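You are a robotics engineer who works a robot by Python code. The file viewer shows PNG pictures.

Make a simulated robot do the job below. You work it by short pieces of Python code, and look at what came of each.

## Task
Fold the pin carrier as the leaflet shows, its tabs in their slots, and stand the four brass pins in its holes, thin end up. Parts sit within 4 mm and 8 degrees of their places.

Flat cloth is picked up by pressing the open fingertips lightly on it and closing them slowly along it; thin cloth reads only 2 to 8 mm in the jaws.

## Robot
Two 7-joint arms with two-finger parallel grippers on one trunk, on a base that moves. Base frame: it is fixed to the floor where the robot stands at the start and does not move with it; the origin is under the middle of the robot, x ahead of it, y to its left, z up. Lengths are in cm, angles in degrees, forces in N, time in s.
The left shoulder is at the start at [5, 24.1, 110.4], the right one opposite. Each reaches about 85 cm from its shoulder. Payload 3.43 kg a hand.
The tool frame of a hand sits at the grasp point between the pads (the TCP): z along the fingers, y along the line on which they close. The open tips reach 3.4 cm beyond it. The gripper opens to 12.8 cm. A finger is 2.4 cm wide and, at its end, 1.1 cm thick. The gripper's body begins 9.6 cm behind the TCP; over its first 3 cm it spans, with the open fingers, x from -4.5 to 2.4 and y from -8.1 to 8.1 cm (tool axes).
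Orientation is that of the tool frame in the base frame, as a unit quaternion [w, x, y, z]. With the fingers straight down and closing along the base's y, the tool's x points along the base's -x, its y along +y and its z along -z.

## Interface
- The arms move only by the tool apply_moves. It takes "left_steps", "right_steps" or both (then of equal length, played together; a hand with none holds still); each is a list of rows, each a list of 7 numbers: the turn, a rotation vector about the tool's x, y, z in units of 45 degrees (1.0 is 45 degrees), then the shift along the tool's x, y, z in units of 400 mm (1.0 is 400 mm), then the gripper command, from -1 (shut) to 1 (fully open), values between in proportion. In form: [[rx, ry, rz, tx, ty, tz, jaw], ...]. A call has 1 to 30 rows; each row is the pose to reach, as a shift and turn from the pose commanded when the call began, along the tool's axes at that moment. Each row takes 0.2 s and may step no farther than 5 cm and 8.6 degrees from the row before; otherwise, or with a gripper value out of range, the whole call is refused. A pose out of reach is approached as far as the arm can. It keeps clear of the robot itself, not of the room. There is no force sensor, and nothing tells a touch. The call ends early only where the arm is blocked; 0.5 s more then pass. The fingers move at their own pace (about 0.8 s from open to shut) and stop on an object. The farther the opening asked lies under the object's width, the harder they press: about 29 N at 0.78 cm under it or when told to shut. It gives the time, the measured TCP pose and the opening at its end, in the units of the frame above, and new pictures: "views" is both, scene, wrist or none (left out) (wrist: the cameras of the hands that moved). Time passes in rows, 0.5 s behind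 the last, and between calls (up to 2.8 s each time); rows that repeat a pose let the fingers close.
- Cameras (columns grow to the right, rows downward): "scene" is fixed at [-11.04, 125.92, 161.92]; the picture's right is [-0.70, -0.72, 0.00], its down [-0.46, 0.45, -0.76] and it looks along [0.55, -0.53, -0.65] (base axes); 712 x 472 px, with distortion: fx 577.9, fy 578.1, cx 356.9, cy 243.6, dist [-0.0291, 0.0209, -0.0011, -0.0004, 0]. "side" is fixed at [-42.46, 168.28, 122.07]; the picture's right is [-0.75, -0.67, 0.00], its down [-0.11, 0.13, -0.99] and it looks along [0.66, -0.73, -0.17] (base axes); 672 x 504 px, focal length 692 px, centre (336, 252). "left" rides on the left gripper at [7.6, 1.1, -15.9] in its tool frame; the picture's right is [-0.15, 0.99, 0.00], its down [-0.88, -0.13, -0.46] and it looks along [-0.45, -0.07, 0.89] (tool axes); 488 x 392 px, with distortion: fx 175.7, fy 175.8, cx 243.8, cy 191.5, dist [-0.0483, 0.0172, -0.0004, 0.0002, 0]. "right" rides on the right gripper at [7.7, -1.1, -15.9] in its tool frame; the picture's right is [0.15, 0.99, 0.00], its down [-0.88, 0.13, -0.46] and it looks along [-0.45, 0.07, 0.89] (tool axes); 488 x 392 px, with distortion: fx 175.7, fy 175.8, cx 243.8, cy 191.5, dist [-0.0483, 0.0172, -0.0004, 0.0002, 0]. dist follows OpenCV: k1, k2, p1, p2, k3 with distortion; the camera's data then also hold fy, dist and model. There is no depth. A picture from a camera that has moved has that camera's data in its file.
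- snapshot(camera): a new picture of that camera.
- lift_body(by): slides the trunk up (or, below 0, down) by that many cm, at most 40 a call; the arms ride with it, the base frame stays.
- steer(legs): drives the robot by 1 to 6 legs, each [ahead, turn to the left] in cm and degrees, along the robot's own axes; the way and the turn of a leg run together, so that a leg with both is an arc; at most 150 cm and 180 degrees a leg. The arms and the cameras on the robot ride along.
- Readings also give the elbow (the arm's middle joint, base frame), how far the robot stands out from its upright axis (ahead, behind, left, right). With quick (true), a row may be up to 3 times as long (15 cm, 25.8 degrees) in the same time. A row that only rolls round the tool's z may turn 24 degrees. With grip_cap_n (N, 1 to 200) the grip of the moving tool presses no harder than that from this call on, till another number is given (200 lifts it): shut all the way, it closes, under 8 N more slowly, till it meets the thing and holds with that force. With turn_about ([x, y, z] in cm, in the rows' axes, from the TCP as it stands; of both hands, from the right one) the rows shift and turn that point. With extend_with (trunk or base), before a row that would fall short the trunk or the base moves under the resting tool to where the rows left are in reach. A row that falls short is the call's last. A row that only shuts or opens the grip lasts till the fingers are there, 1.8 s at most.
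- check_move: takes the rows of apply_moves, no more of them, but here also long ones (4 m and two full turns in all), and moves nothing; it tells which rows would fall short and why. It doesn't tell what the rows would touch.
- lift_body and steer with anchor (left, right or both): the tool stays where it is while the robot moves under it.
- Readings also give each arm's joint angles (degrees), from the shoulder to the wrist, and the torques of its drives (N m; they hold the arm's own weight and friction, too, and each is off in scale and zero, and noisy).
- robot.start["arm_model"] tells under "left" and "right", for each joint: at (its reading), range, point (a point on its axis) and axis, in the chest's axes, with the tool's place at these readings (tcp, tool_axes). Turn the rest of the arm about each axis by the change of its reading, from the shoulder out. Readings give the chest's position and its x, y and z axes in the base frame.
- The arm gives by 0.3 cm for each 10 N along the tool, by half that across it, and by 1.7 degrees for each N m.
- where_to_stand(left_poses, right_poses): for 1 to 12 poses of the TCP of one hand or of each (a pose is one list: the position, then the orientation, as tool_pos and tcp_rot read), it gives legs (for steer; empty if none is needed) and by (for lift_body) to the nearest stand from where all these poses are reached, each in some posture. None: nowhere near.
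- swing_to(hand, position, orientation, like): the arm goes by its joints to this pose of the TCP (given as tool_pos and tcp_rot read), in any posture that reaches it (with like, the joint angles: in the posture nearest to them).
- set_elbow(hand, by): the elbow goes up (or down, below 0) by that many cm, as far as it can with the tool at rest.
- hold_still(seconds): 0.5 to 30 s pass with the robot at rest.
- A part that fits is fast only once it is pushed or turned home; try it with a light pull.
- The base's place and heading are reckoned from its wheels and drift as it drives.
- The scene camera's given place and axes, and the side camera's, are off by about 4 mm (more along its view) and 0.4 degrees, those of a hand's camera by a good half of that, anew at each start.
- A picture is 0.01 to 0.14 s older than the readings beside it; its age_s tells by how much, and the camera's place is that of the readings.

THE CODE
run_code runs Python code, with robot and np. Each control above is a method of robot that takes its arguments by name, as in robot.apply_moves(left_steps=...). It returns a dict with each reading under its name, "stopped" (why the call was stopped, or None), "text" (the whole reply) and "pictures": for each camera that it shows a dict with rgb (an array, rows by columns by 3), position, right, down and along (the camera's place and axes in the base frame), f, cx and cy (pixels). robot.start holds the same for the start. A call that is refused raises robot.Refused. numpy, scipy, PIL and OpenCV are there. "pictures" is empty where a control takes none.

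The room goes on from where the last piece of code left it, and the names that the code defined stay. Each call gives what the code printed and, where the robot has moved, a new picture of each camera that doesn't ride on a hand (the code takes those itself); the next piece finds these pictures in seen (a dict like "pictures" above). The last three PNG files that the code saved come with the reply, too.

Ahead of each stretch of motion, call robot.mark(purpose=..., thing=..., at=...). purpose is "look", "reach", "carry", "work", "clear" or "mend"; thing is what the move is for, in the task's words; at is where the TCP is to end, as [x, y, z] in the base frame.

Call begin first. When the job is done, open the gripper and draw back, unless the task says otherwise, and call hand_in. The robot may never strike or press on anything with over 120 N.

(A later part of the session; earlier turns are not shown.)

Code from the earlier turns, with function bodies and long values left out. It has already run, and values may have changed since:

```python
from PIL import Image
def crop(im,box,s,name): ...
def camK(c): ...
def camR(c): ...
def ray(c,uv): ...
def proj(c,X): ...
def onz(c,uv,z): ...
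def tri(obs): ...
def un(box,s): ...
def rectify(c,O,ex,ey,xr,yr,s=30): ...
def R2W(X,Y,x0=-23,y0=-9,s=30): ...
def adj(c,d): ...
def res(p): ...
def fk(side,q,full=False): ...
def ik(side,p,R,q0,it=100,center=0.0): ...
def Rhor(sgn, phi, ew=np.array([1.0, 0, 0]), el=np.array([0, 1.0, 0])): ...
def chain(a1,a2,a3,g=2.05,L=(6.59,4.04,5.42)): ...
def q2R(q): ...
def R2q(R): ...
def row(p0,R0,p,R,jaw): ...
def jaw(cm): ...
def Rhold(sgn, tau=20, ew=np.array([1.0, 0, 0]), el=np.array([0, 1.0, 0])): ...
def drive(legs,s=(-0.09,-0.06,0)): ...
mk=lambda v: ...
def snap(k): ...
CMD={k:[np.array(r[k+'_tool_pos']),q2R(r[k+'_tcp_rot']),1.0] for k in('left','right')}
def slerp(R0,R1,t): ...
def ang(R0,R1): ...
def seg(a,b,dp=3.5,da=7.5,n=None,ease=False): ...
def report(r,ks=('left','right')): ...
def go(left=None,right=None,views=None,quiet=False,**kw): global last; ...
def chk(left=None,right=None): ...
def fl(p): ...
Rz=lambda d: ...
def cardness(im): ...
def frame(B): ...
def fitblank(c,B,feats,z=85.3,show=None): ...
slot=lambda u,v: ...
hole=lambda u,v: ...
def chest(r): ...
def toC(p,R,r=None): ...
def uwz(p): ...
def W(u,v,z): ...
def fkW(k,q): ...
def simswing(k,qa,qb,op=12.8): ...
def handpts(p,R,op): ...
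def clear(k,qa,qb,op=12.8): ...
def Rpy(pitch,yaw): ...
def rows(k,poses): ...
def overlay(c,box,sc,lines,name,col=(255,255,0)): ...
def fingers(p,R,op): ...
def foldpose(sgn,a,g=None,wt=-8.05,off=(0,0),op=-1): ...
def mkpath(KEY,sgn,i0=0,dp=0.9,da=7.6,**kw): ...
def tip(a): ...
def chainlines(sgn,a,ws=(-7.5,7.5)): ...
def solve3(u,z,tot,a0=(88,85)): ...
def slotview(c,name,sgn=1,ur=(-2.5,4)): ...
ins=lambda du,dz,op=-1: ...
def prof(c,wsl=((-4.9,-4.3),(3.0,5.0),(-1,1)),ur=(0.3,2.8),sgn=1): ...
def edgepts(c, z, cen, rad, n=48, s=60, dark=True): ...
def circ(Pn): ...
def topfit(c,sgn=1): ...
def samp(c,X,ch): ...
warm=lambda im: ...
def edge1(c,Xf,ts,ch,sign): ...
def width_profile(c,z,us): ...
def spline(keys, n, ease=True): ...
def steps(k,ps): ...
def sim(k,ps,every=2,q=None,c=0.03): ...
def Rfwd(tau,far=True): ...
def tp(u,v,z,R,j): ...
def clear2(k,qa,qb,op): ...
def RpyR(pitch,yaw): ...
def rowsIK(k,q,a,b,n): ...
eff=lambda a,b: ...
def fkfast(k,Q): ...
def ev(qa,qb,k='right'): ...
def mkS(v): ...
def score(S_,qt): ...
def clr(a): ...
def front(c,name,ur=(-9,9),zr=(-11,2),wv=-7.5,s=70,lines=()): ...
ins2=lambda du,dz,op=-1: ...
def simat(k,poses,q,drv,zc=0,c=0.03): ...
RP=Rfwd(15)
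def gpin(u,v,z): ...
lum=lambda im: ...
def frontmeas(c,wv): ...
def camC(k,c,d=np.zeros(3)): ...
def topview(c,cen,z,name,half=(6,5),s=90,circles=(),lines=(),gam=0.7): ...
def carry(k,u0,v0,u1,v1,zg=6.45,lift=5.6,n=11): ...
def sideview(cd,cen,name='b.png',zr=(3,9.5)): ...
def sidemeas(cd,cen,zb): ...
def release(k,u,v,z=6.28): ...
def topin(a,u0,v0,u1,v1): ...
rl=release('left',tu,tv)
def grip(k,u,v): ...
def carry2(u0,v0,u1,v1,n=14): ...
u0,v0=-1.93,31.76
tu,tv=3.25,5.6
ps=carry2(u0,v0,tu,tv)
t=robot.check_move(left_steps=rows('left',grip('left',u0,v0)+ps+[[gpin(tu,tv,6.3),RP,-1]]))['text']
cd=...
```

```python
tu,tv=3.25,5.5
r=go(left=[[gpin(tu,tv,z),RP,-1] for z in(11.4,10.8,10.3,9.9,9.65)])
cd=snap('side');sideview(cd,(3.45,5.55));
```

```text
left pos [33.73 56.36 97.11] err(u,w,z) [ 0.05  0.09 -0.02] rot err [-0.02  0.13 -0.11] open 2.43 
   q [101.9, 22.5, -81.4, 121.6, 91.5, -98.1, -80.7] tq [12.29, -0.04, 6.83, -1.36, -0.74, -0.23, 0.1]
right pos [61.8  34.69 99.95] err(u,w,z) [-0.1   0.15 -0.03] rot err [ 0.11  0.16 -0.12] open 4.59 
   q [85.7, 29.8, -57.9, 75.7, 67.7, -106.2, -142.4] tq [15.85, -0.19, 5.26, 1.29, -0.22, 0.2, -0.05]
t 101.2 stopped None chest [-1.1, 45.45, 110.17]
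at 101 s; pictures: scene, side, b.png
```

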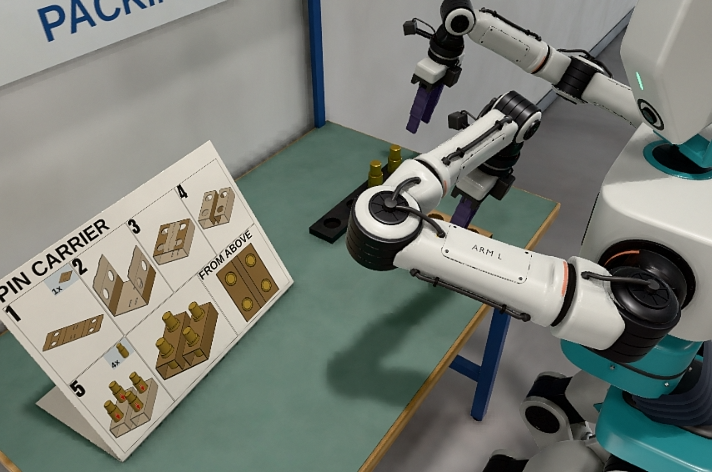

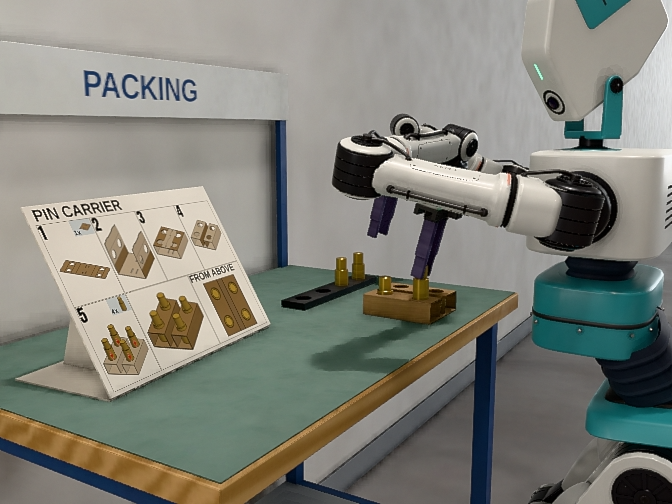

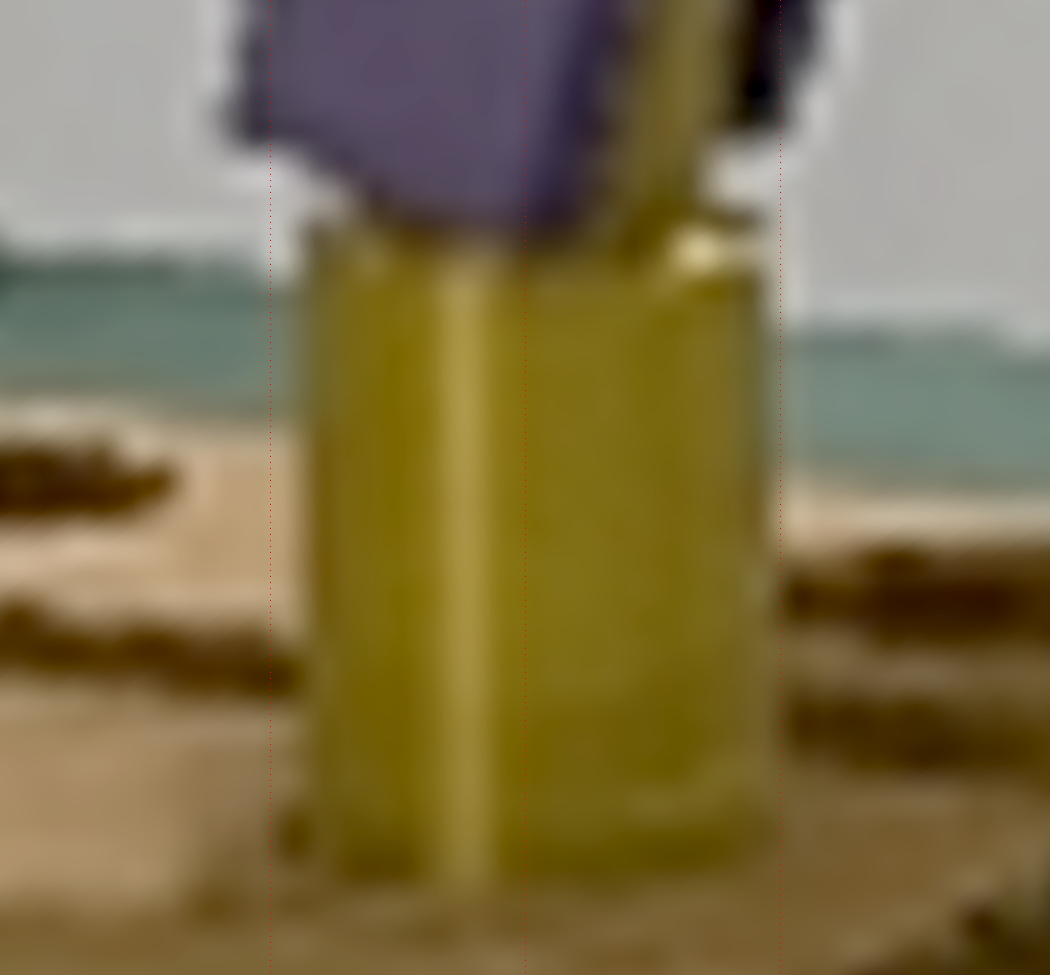

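```python
r=go(left=[[gpin(tu,tv,z),RP,-1] for z in(8.8,7.8,7.0,6.55,6.28)],quiet=True);report(r,('left',))
rl=release('left',tu,tv)
parkL=[gpin(24,11,19),RP,jaw(6)]
pl=[rl[2]]+spline([rl[2],[gpin(tu,tv,10.2),RP,jaw(4.3)],[gpin(tu+3,tv+0.5,13),RP,jaw(4.6)],parkL],10)
u4,v4=-17.7,31.8
pr=[CMD['right']]*3+seg(CMD['right'],[gpin(u4,v4,10.6),RP,jaw(4.4)],n=8,ease=True)
t=robot.check_move(left_steps=rows('left',pl),right_steps=rows('right',pr))['text'];print(t)
if 'every row' in t:
    robot.mark(purpose='clear',thing='second brass pin',at=fl(parkL[0]))
    go(left=rl[:2],quiet=True)
    robot.mark(purpose='reach',thing='third brass pin',at=fl(gpin(u4,v4,6.45)))
    r=go(left=pl,right=pr,views='wrist')
    cr=r['pictures']['right'];c_=camC('right',cr)
    topview(c_,(u4,32),7.5,'a.png',half=(4.5,4),s=130,lines=fingers(CMD['right'][0],CMD['right'][1],4.4),circles=[(-17.85,32.13,7.5,1.25),(-17.85,32.13,4.7,1.6),(-17.85,32.13,1.05,1.6)]);
    cd=snap('side');crop(cd['rgb'],(350,255,470,330),10,'b.png')
```

```text
left pos [33.62 56.33 93.76] err(u,w,z) [ 0.04 -0.03 -0.  ] rot err [-0.14  0.22  0.01] open 2.44 
   q [98.9, 22.7, -85.3, 123.5, 86.6, -95.3, -79.2] tq [10.67, 0.58, 5.61, -0.77, -0.7, -0.09, 0.01]
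t 102.6 stopped None chest [-1.2, 45.66, 110.24]
every row is in reach
left pos [ 35.17  77.79 106.45] err(u,w,z) [ 0.1  -0.07 -0.03] rot err [-0.23 -0.02 -0.02] open 5.96 
   q [109.4, 57.9, -75.1, 116.2, 100.4, -105.6, -119.5] tq [9.5, -2.36, 5.1, -1.62, -0.35, 0.01, 0.07]
right pos [63.36 40.44 98.1 ] err(u,w,z) [-0.08  0.    0.02] rot err [ 0.34  0.06 -0.25] open 4.38 
   q [86.9, 20.5, -62.1, 65.7, 65.7, -101.6, -141.7] tq [16.56, 0.06, 5.02, 1.85, -0.25, 0.16, -0.05]
t 107.3 stopped None chest [-1.21, 45.54, 110.44]
at 107 s; pictures: scene, side, a.png, b.png
```

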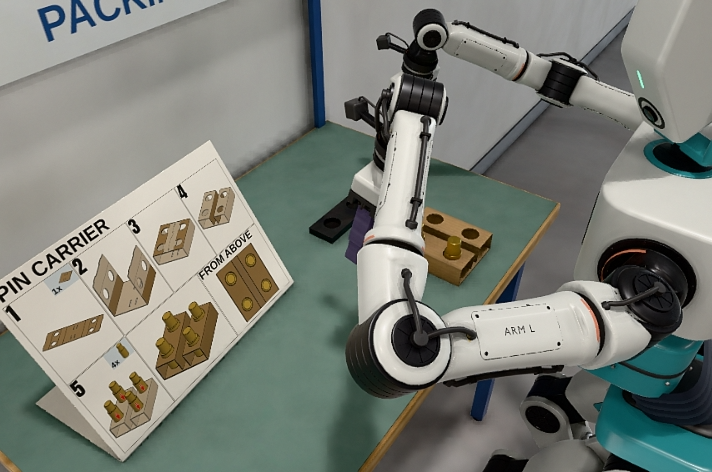

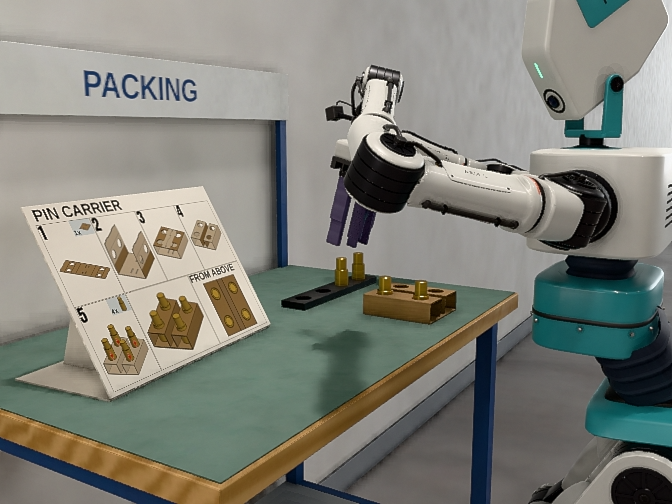

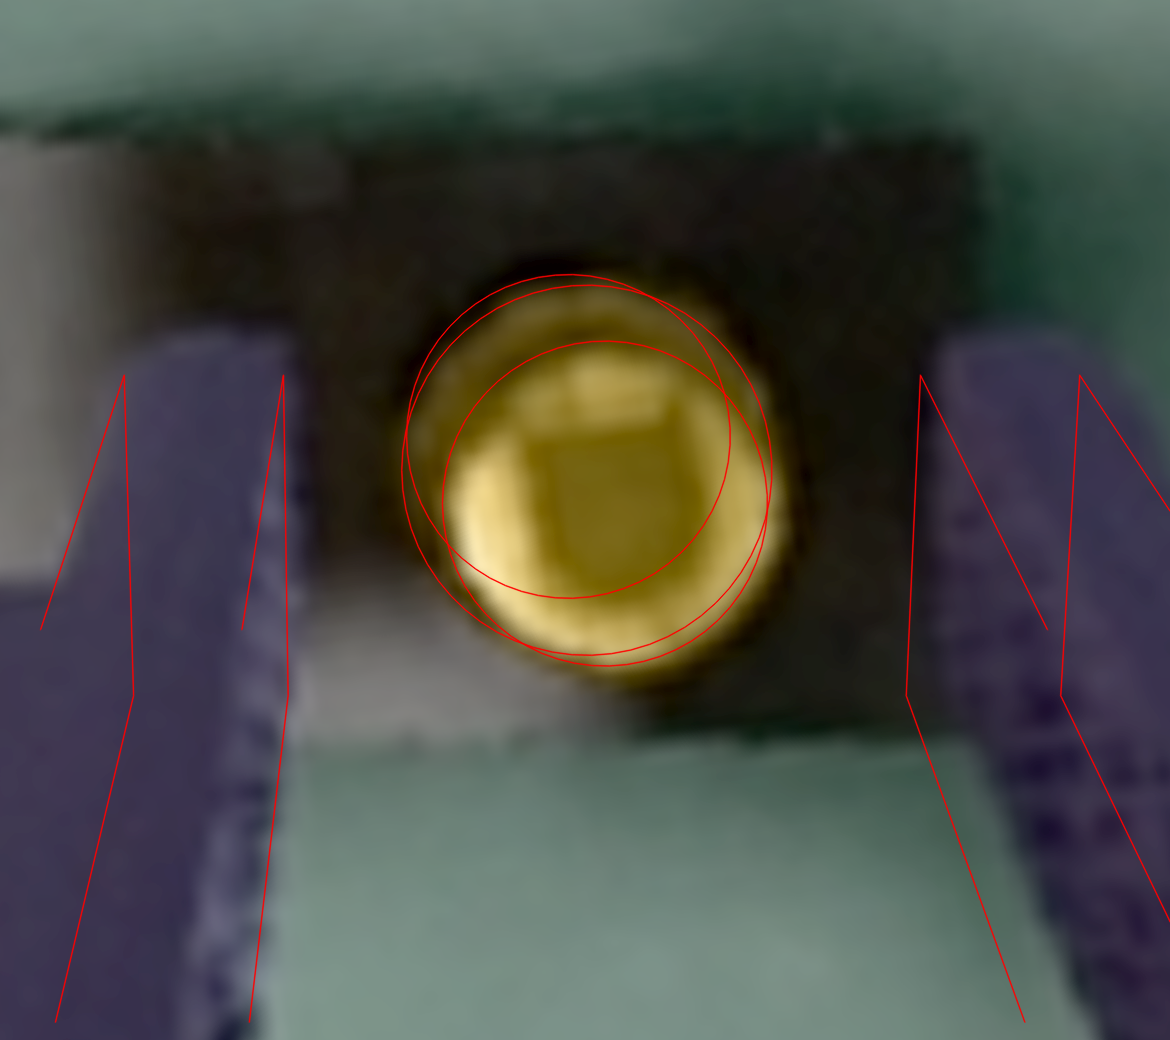

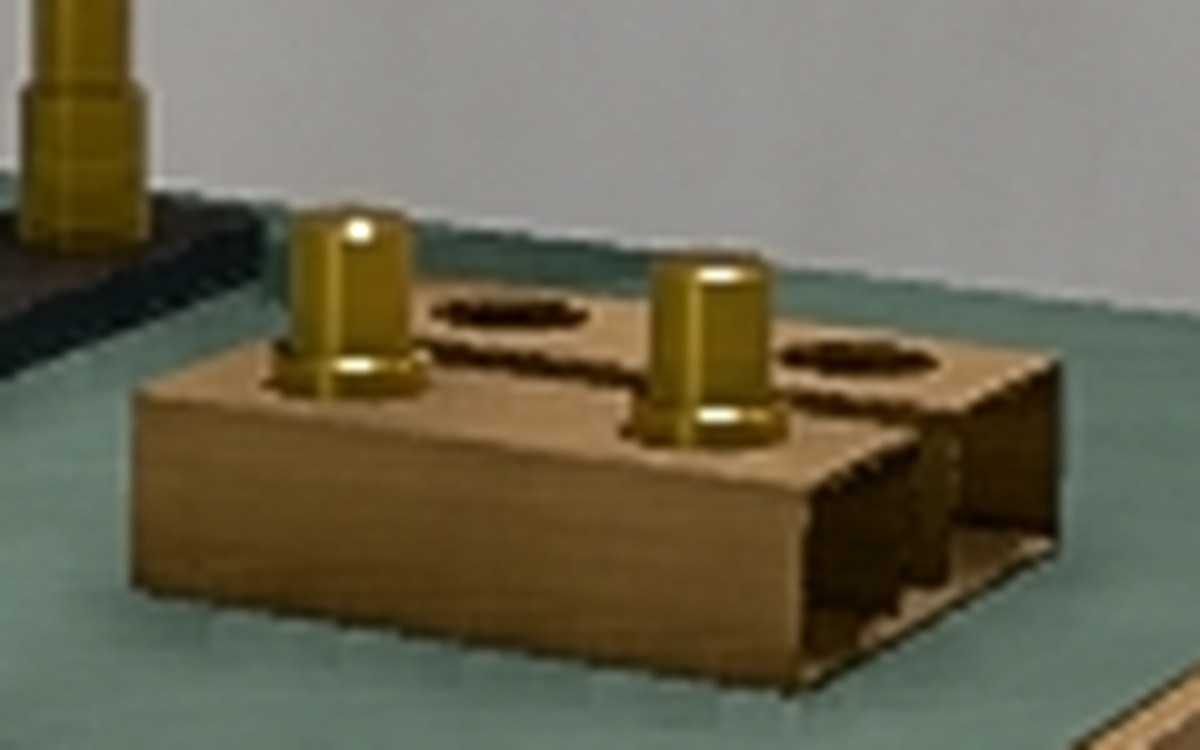

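```python
u0,v0=-17.82,31.75;tu,tv=-3.94,13.6
a=[gpin(u0,v0,7.15),RP,-1]
ps=[a]+spline([a,[gpin(u0,v0,8.7),RP,-1],[gpin(u0+0.8,v0-2.5,11.6),RP,-1],[gpin(u0+6.5,v0-11,13.3),RP,-1],[gpin(tu,tv,12.0),RP,-1]],12)
t=robot.check_move(right_steps=rows('right',grip('right',u0,v0)+ps+[[gpin(tu,tv,6.3),RP,-1]]))['text'];print(t)
if 'every row' in t:
    r=go(right=grip('right',u0,v0),quiet=True);print(r['right_opening'])
    if 2.2<r['right_opening']<2.7:
        robot.mark(purpose='carry',thing='third brass pin',at=fl(gpin(tu,tv,6.3)))
        r=go(right=ps,views='wrist')
        cr=r['pictures']['right'];ch=camC('right',cr,np.array([0,0,-0.15]))
        pu,pv=tu-0.13,tv+0.29
        topview(ch,(-1,11),4.03,'a.png',half=(8.5,8),s=70,circles=[(pu,pv,13,1.25),(pu,pv,4.03,1.72),(pu,pv-8.03,4.03,1.72),(pu+7.42,pv,4.6,1.6)]);
        cd=snap('side');sideview(cd,(-4.0,13.55));
```

```text
every row is in reach
2.44
left pos [ 35.21  77.77 106.45] err(u,w,z) [ 0.07 -0.04 -0.03] rot err [-0.23 -0.02 -0.02] open 5.96 
   q [110.5, 58.0, -76.2, 116.1, 100.8, -105.1, -119.6] tq [9.68, -1.59, 5.06, -1.15, -0.31, 0.08, 0.09]
right pos [43.13 50.55 99.55] err(u,w,z) [-0.2   0.16  0.07] rot err [-0.03  0.26 -0.21] open 2.44 
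   q [98.9, 18.0, -77.7, 102.3, 86.5, -101.1, -96.8] tq [14.51, 0.19, 7.5, -1.47, -0.59, 0.12, -0.06]
t 112.4 stopped None chest [-1.28, 45.5, 110.38]
at 112 s; pictures: scene, side, a.png, b.png
```

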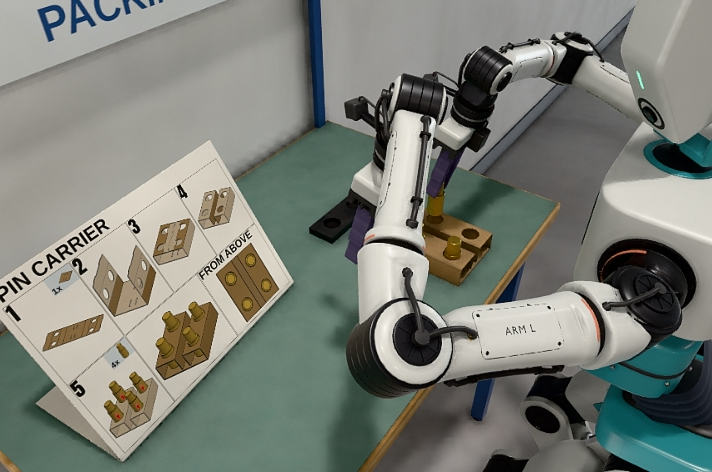

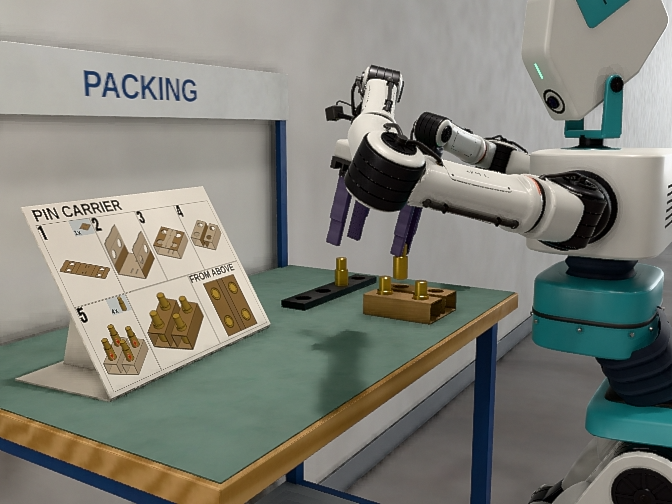

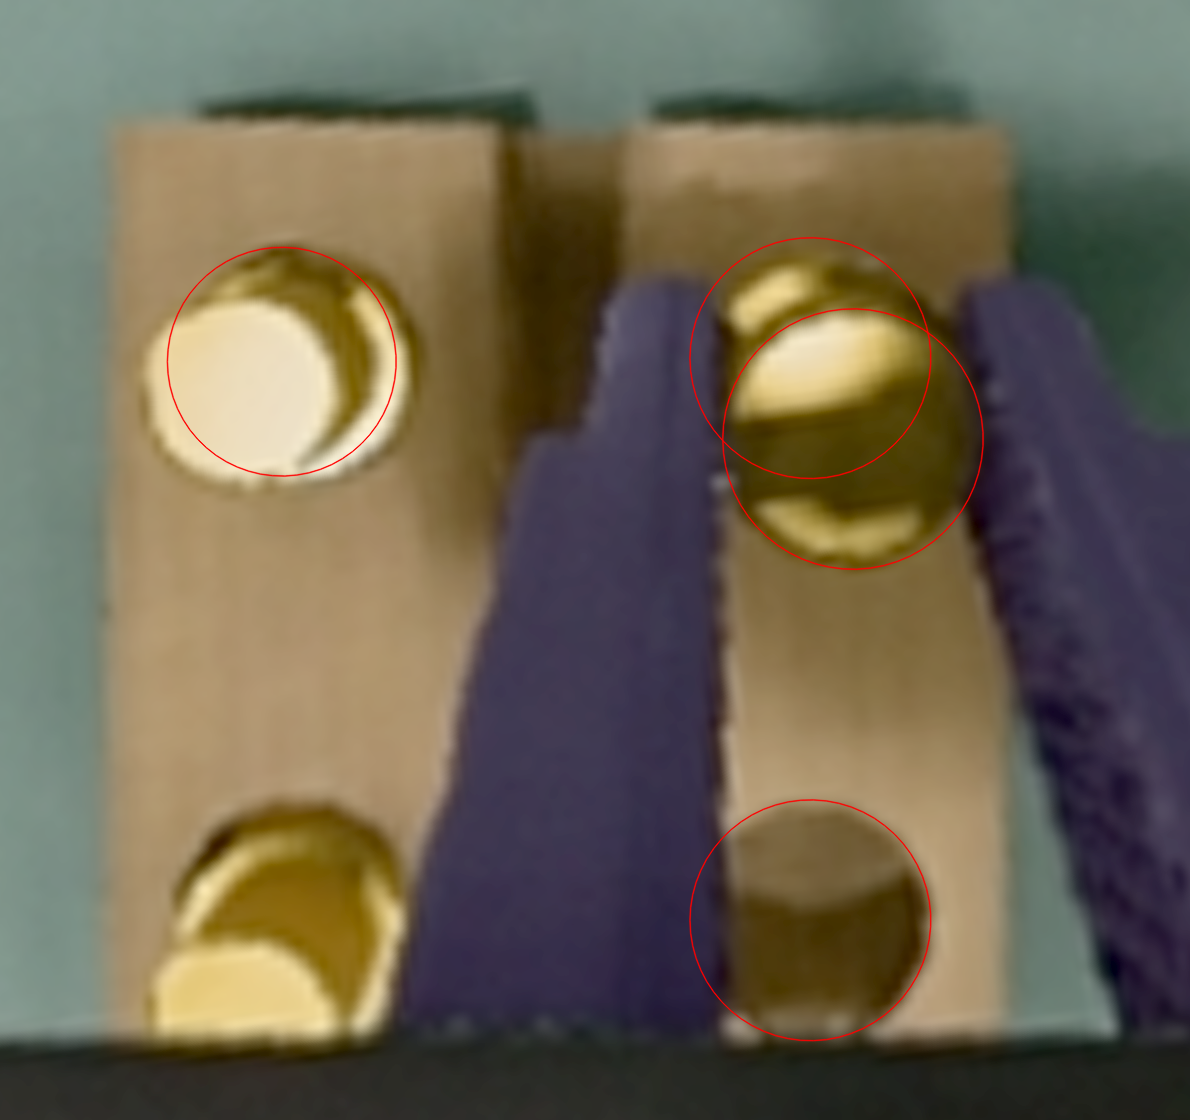

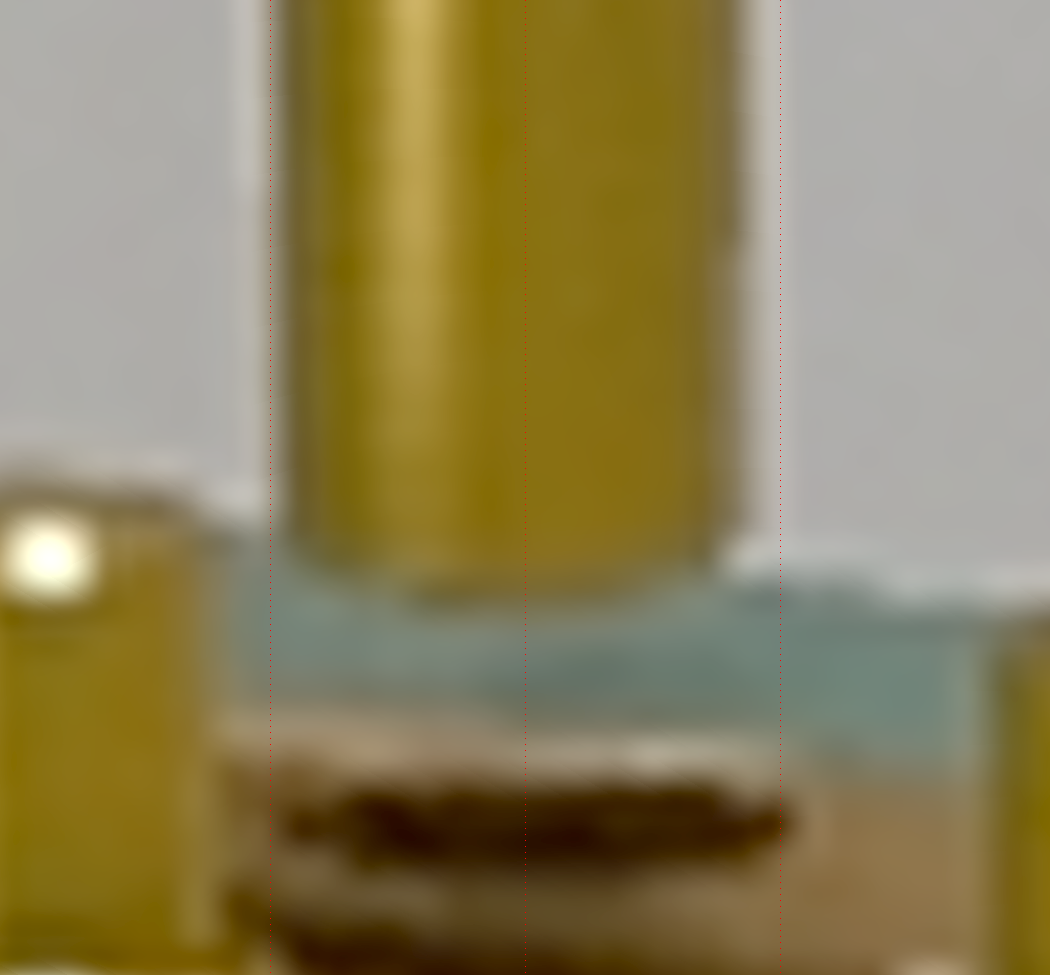

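```python
tu,tv=-4.05,13.45
r=go(right=[[gpin(tu,tv,z),RP,-1] for z in(11.3,10.6,10.1,9.7,9.5)])
cd=snap('side');sideview(cd,(-4.0,13.55));
```

```text
left pos [ 35.2   77.79 106.44] err(u,w,z) [ 0.1  -0.04 -0.04] rot err [-0.23 -0.02 -0.02] open 5.96 
   q [110.5, 58.0, -76.2, 116.1, 100.8, -105.1, -119.6] tq [9.47, -2.12, 4.93, -1.23, -0.36, -0.01, 0.07]
right pos [42.99 50.59 97.09] err(u,w,z) [-0.02  0.18  0.11] rot err [-0.03  0.26 -0.21] open 2.44 
   q [96.3, 18.8, -79.3, 104.5, 84.0, -99.2, -95.7] tq [14.59, 0.58, 6.78, -0.39, -0.64, 0.08, -0.09]
t 113.7 stopped None chest [-1.28, 45.52, 110.38]
at 114 s; pictures: scene, side, b.png
```

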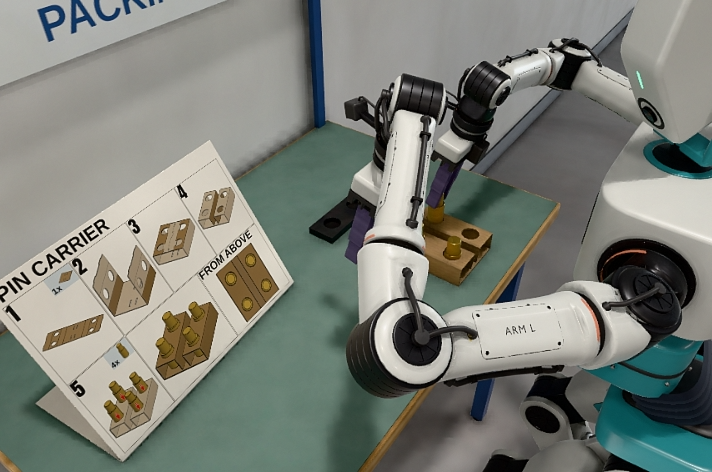

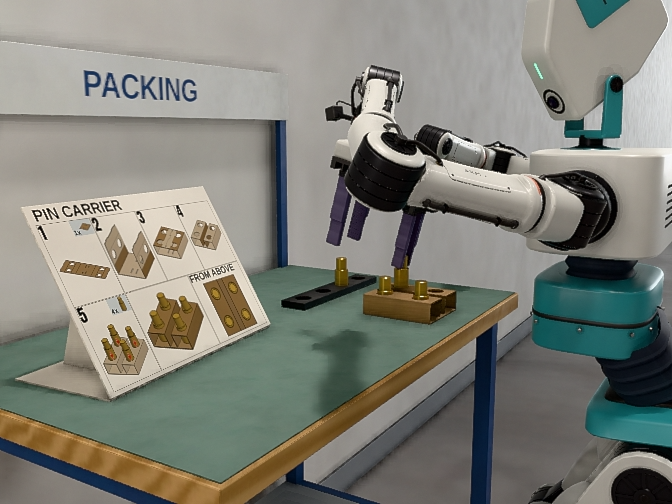

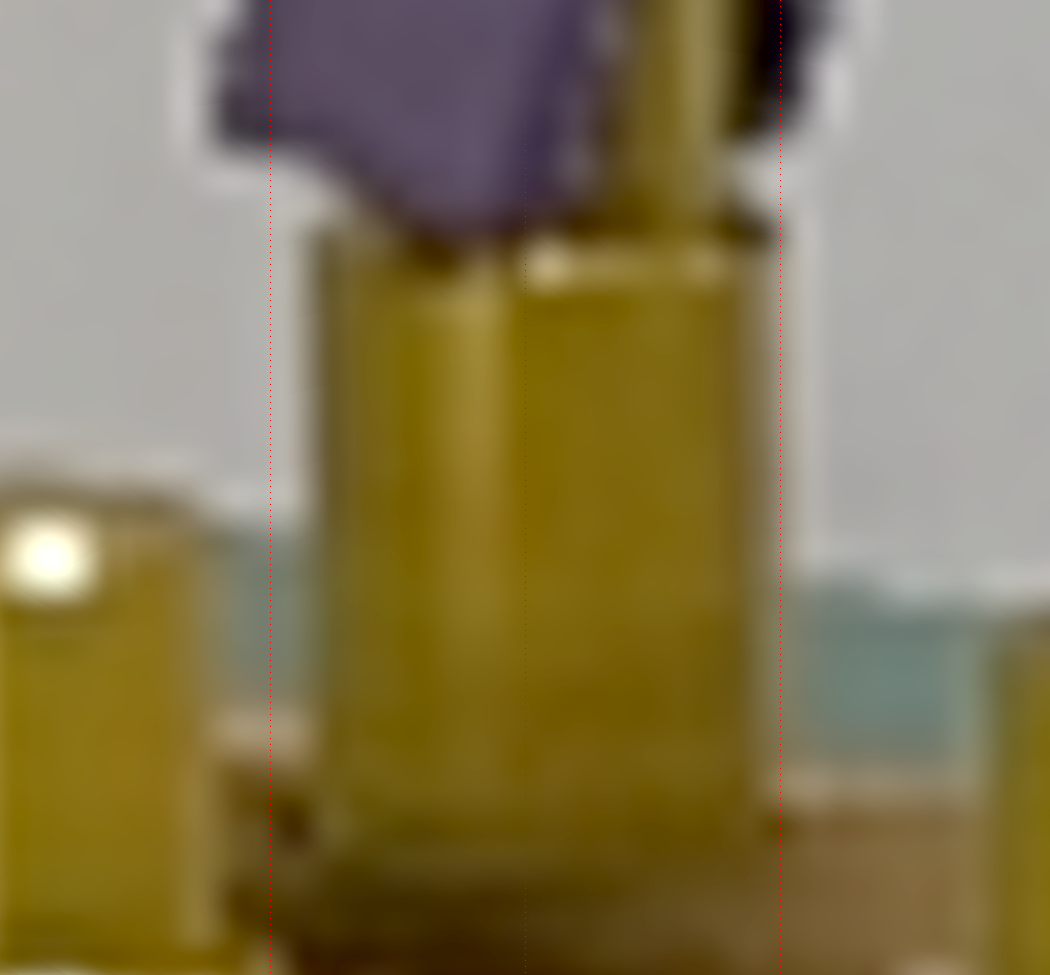

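```python
print(tu,tv, CMD['right'][0], uwz(CMD['right'][0]), CMD['right'][2])
```

```text
-4.05 13.45 [42.81 50.58 96.98] [-4.05 12.87 11.68] -1
at 114 s; pictures: none, as the robot has not moved
```

```python
robot.mark(purpose='carry',thing='third brass pin',at=fl(gpin(tu,tv,6.13)))
r=go(right=[[gpin(tu,tv,z),RP,-1] for z in (8.7,7.7,6.85,6.4,6.13)],views='wrist')
cr=r['pictures']['right']
Image.fromarray(cr['rgb']).resize((976,784),Image.LANCZOS).save('a.png')
sideview(snap('side'),(tu,tv))
```

```text
left pos [ 35.17  77.78 106.46] err(u,w,z) [ 0.09 -0.08 -0.02] rot err [-0.23 -0.02 -0.02] open 5.96 
   q [110.5, 58.0, -76.2, 116.1, 100.8, -105.1, -119.6] tq [9.25, -1.89, 5.16, -1.26, -0.36, 0.02, 0.05]
right pos [43.04 50.6  93.87] err(u,w,z) [-0.02  0.24  0.26] rot err [-0.03  0.26 -0.21] open 2.44 
   q [93.0, 19.2, -81.8, 106.0, 80.3, -96.7, -94.8] tq [13.89, 0.15, 6.29, -0.37, -0.68, 0.01, -0.02]
t 115.0 stopped None chest [-1.31, 45.51, 110.39]
at 115 s; pictures: scene, side, a.png, b.png
```

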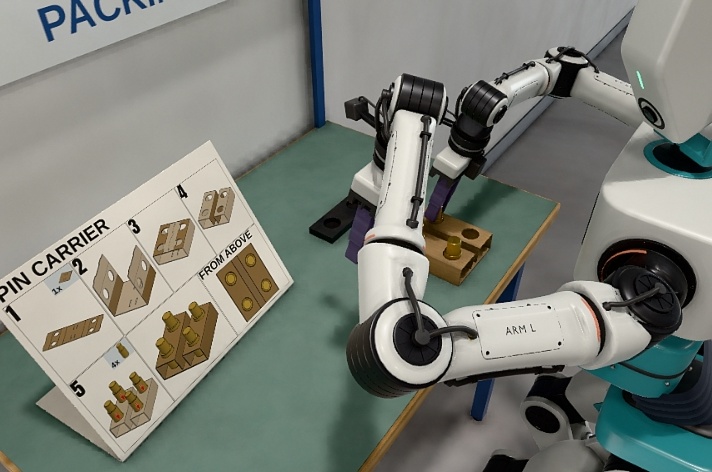

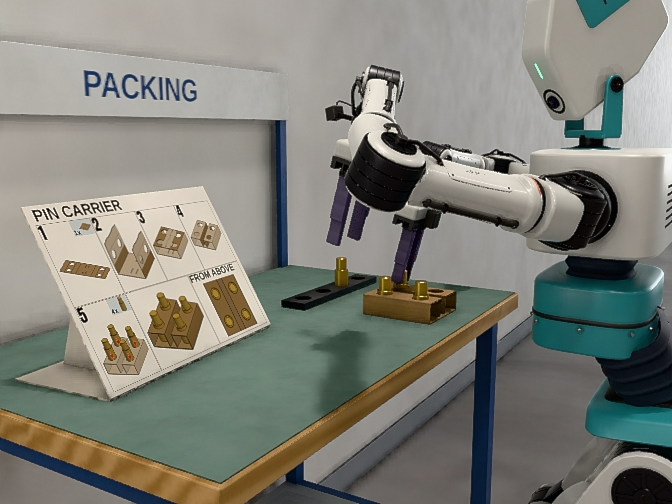

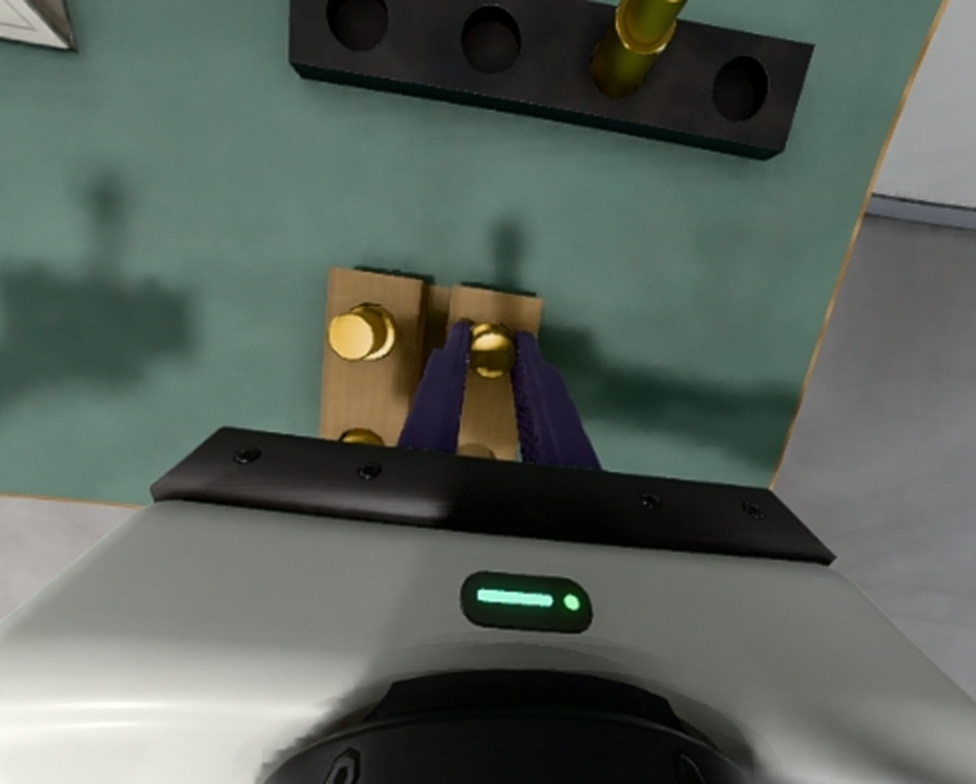

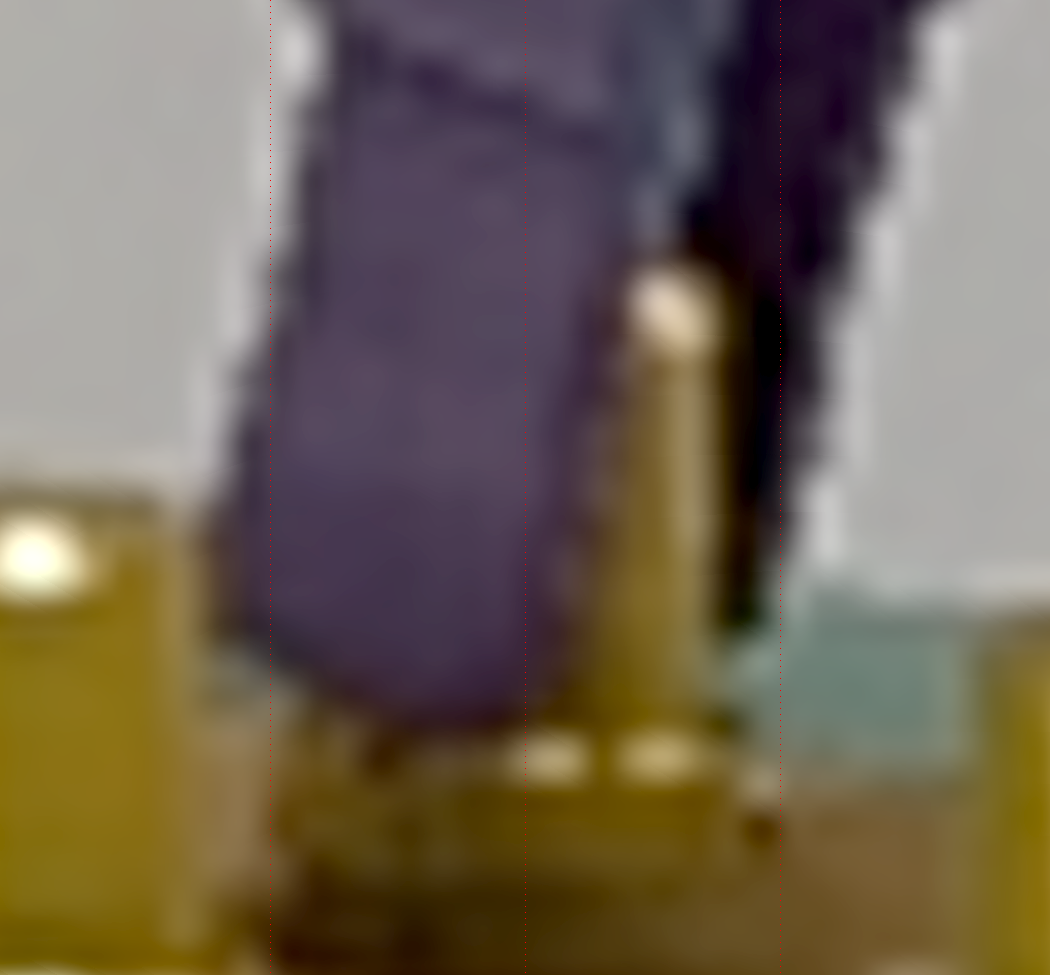

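```python
rl=release('right',tu,tv,6.13)
ps=rl[2:]+topin(rl[-1],tu,tv,-9.7,31.75)
print(robot.check_move(right_steps=rows('right',rl[:2]+ps))['text'][:300])
robot.mark(purpose='clear',thing='third brass pin',at=fl(rl[1][0]))
r=go(right=rl[:2])
if not r['stopped']:
    robot.mark(purpose='reach',thing='fourth brass pin',at=fl(ps[-1][0]))
    r=go(right=ps,views='wrist')
    cr=r['pictures']['right']
    c_=camC('right',cr)
    topview(c_,(-9.7,32),7.5,'a.png',half=(4.5,4),s=130,lines=fingers(CMD['right'][0],CMD['right'][1],4.4),circles=[(-9.85,32.08,7.5,1.25)])
    Image.fromarray(cr['rgb']).resize((976,784),Image.LANCZOS).save('c.png')
    sideview(snap('side'),(tu,tv))
```

```text
every row is in reach
left pos [ 35.18  77.79 106.44] err(u,w,z) [ 0.1  -0.06 -0.04] rot err [-0.23 -0.02 -0.02] open 5.96 
   q [110.5, 58.0, -76.2, 116.1, 100.8, -105.1, -119.6] tq [9.68, -2.44, 5.12, -1.56, -0.36, -0.02, 0.07]
right pos [43.03 50.6  93.84] err(u,w,z) [-0.02  0.23  0.13] rot err [-0.03  0.26 -0.21] open 3.97 
   q [93.0, 19.2, -81.8, 106.0, 80.2, -96.7, -94.8] tq [14.07, -0.52, 5.88, -0.77, -0.25, -0.15, -0.07]
t 116.1 stopped None chest [-1.31, 45.51, 110.38]
left pos [ 35.18  77.78 106.45] err(u,w,z) [ 0.09 -0.07 -0.03] rot err [-0.23 -0.02 -0.02] open 5.96 
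   q [110.5, 58.0, -76.2, 116.1, 100.8, -105.1, -119.6] tq [9.38, -1.6, 5.09, -1.63, -0.35, -0.01, 0.04]
right pos [61.98 48.36 98.09] err(u,w,z) [-0.04  0.14  0.01] rot err [ 0.1   0.03 -0.13] open 4.37 
   q [96.7, 11.9, -80.1, 59.4, 78.9, -92.8, -133.8] tq [17.01, 0.05, 4.97, 0.31, -0.27, 0.18, 0.01]
t 118.9 stopped None chest [-1.31, 45.51, 110.37]
at 119 s; pictures: scene, side, a.png, c.png, b.png
```

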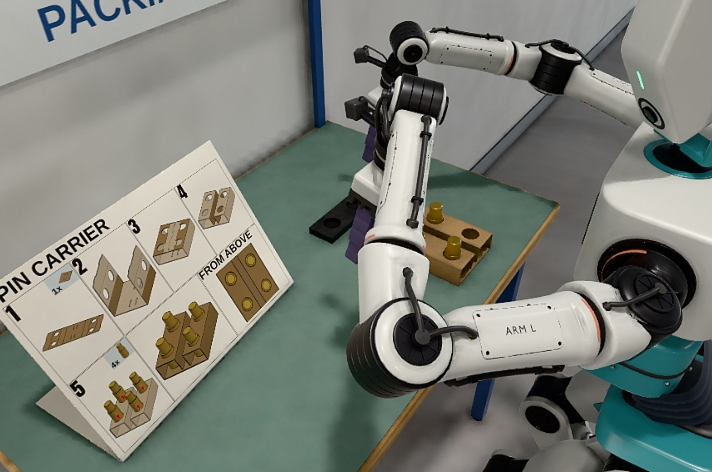

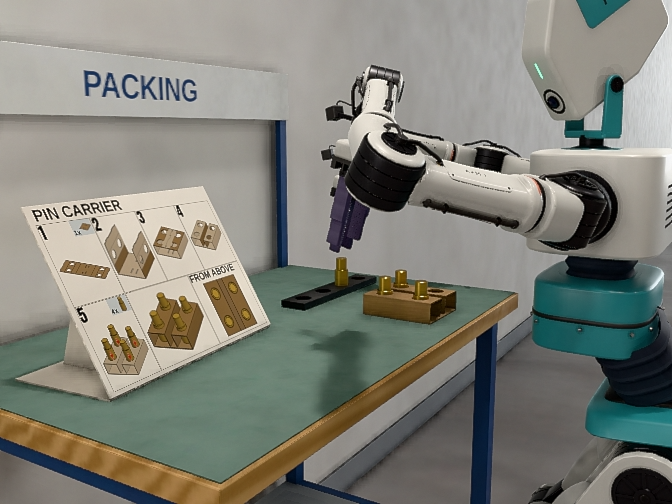

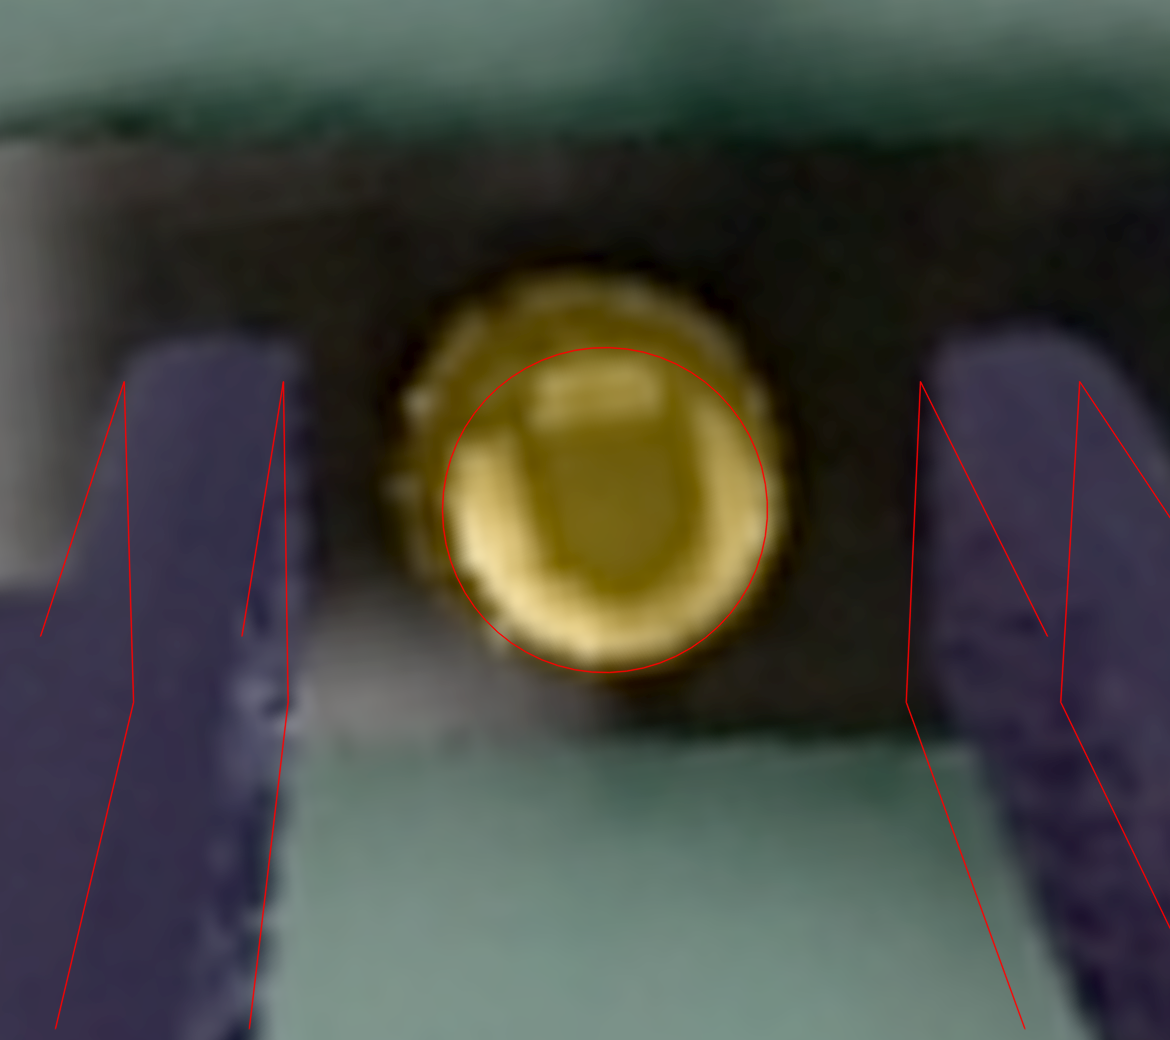

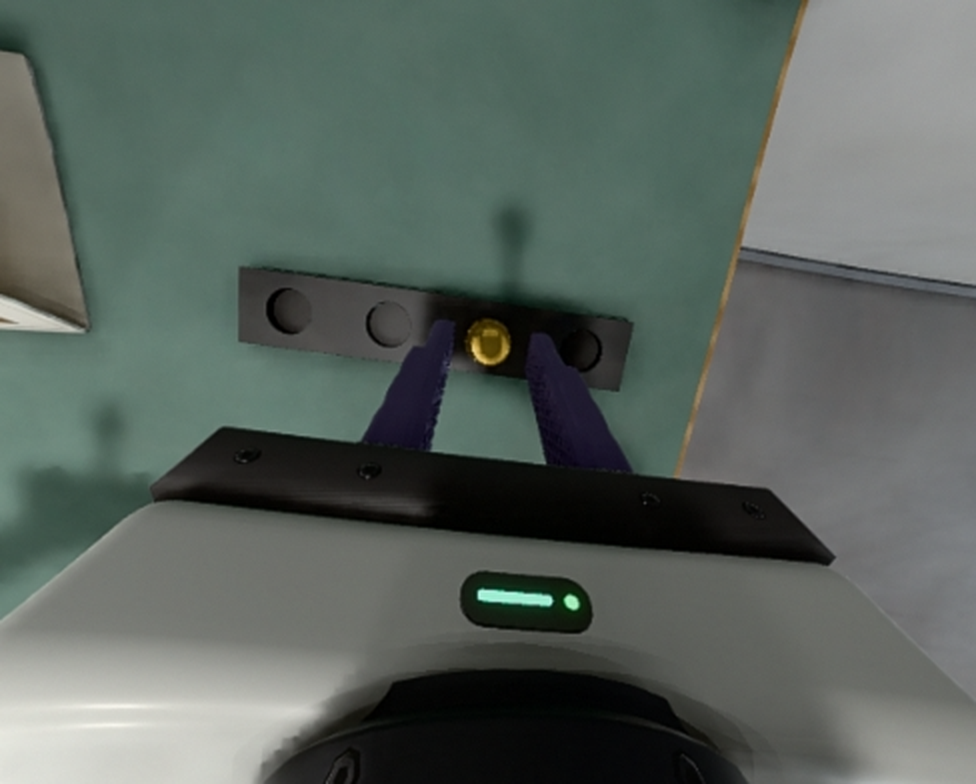

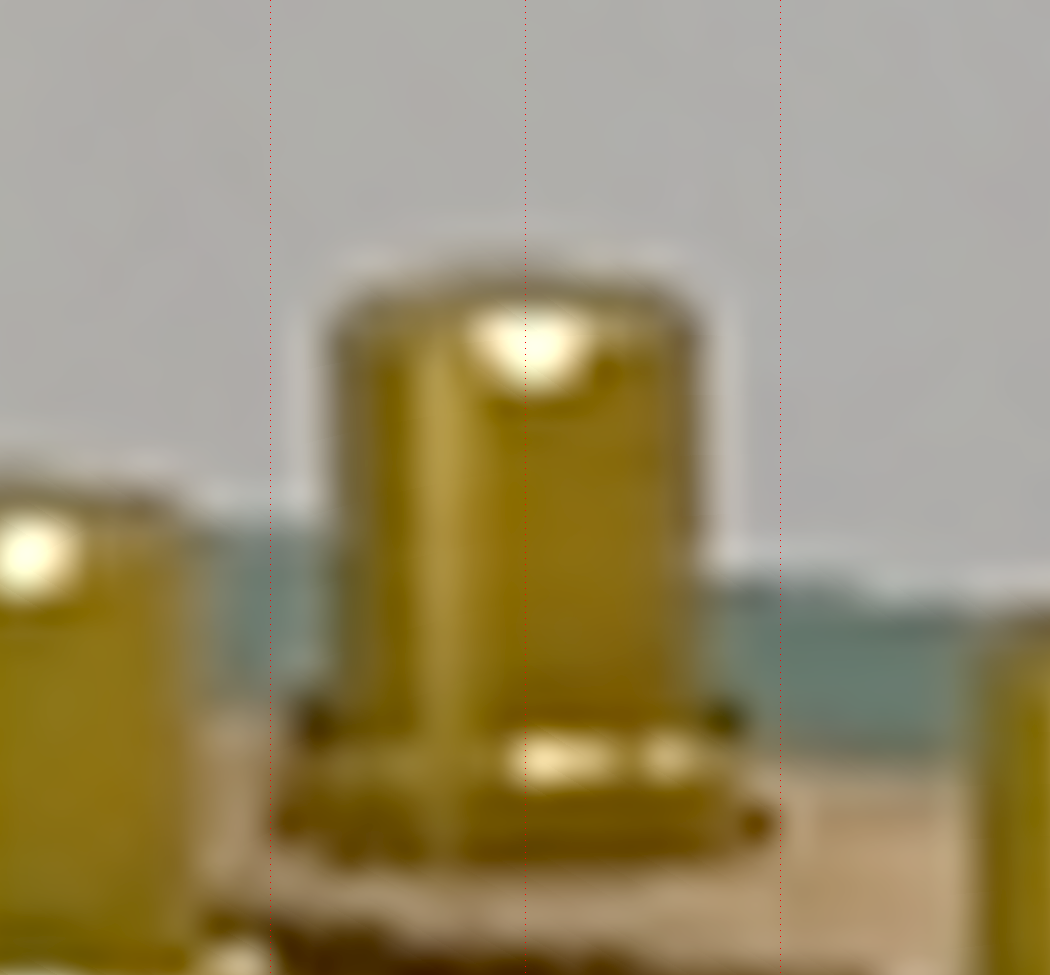

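```python
u0,v0=-9.76,31.76
tu,tv=-3.97,5.42
gs=grip('right',u0,v0); cs=carry2(u0,v0,tu,tv)
print(robot.check_move(right_steps=rows('right',gs+cs))['text'][:300])
robot.mark(purpose='reach',thing='fourth brass pin',at=fl(gs[-1][0]))
r=go(right=gs)
print(r['text'][:600])
```

```text
every row is in reach
left pos [ 35.18  77.78 106.45] err(u,w,z) [ 0.09 -0.07 -0.03] rot err [-0.23 -0.02 -0.02] open 5.96 
   q [110.7, 57.8, -76.1, 115.9, 100.9, -105.4, -119.6] tq [9.55, -1.8, 4.81, -1.25, -0.37, 0.04, 0.09]
right pos [61.9  48.43 94.11] err(u,w,z) [0.1  0.07 0.18] rot err [ 0.   -0.08 -0.26] open 2.41 
   q [93.9, 13.2, -83.3, 61.9, 78.5, -88.5, -132.0] tq [17.03, -0.56, 5.33, 0.78, -0.05, 0.24, -0.05]
t 120.7 stopped None chest [-1.13, 45.44, 110.13]
clock: 120.7
left_tool_pos: [35.18, 77.78, 106.45]
left_tcp_rot: [-0.012, 0.987, 0.091, 0.132]
left_opening: 5.96
left_joint angles: [110.7, 57.8, -76.1, 115.9, 100.9, -105.4, -119.6]
left_joint torques: [9.55, -1.8, 4.81, -1.25, -0.37, 0.04, 0.09]
left_elbow: [11.41, 97.96, 116.99]
right_tool_pos: [61.9, 48.43, 94.11]
right_tcp_rot: [-0.011, 0.987, 0.089, 0.13]
right_opening: 2.41
right_joint angles: [93.9, 13.2, -83.3, 61.9, 78.5, -88.5, -132.0]
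right_joint torques: [17.03, -0.56, 5.33, 0.78, -0.05, 0.24, -0.05]
right_elbow: [39.16, 22.92, 112.44]
right joints allow a turn about the tool's z
at 121 s; pictures: scene, side
```

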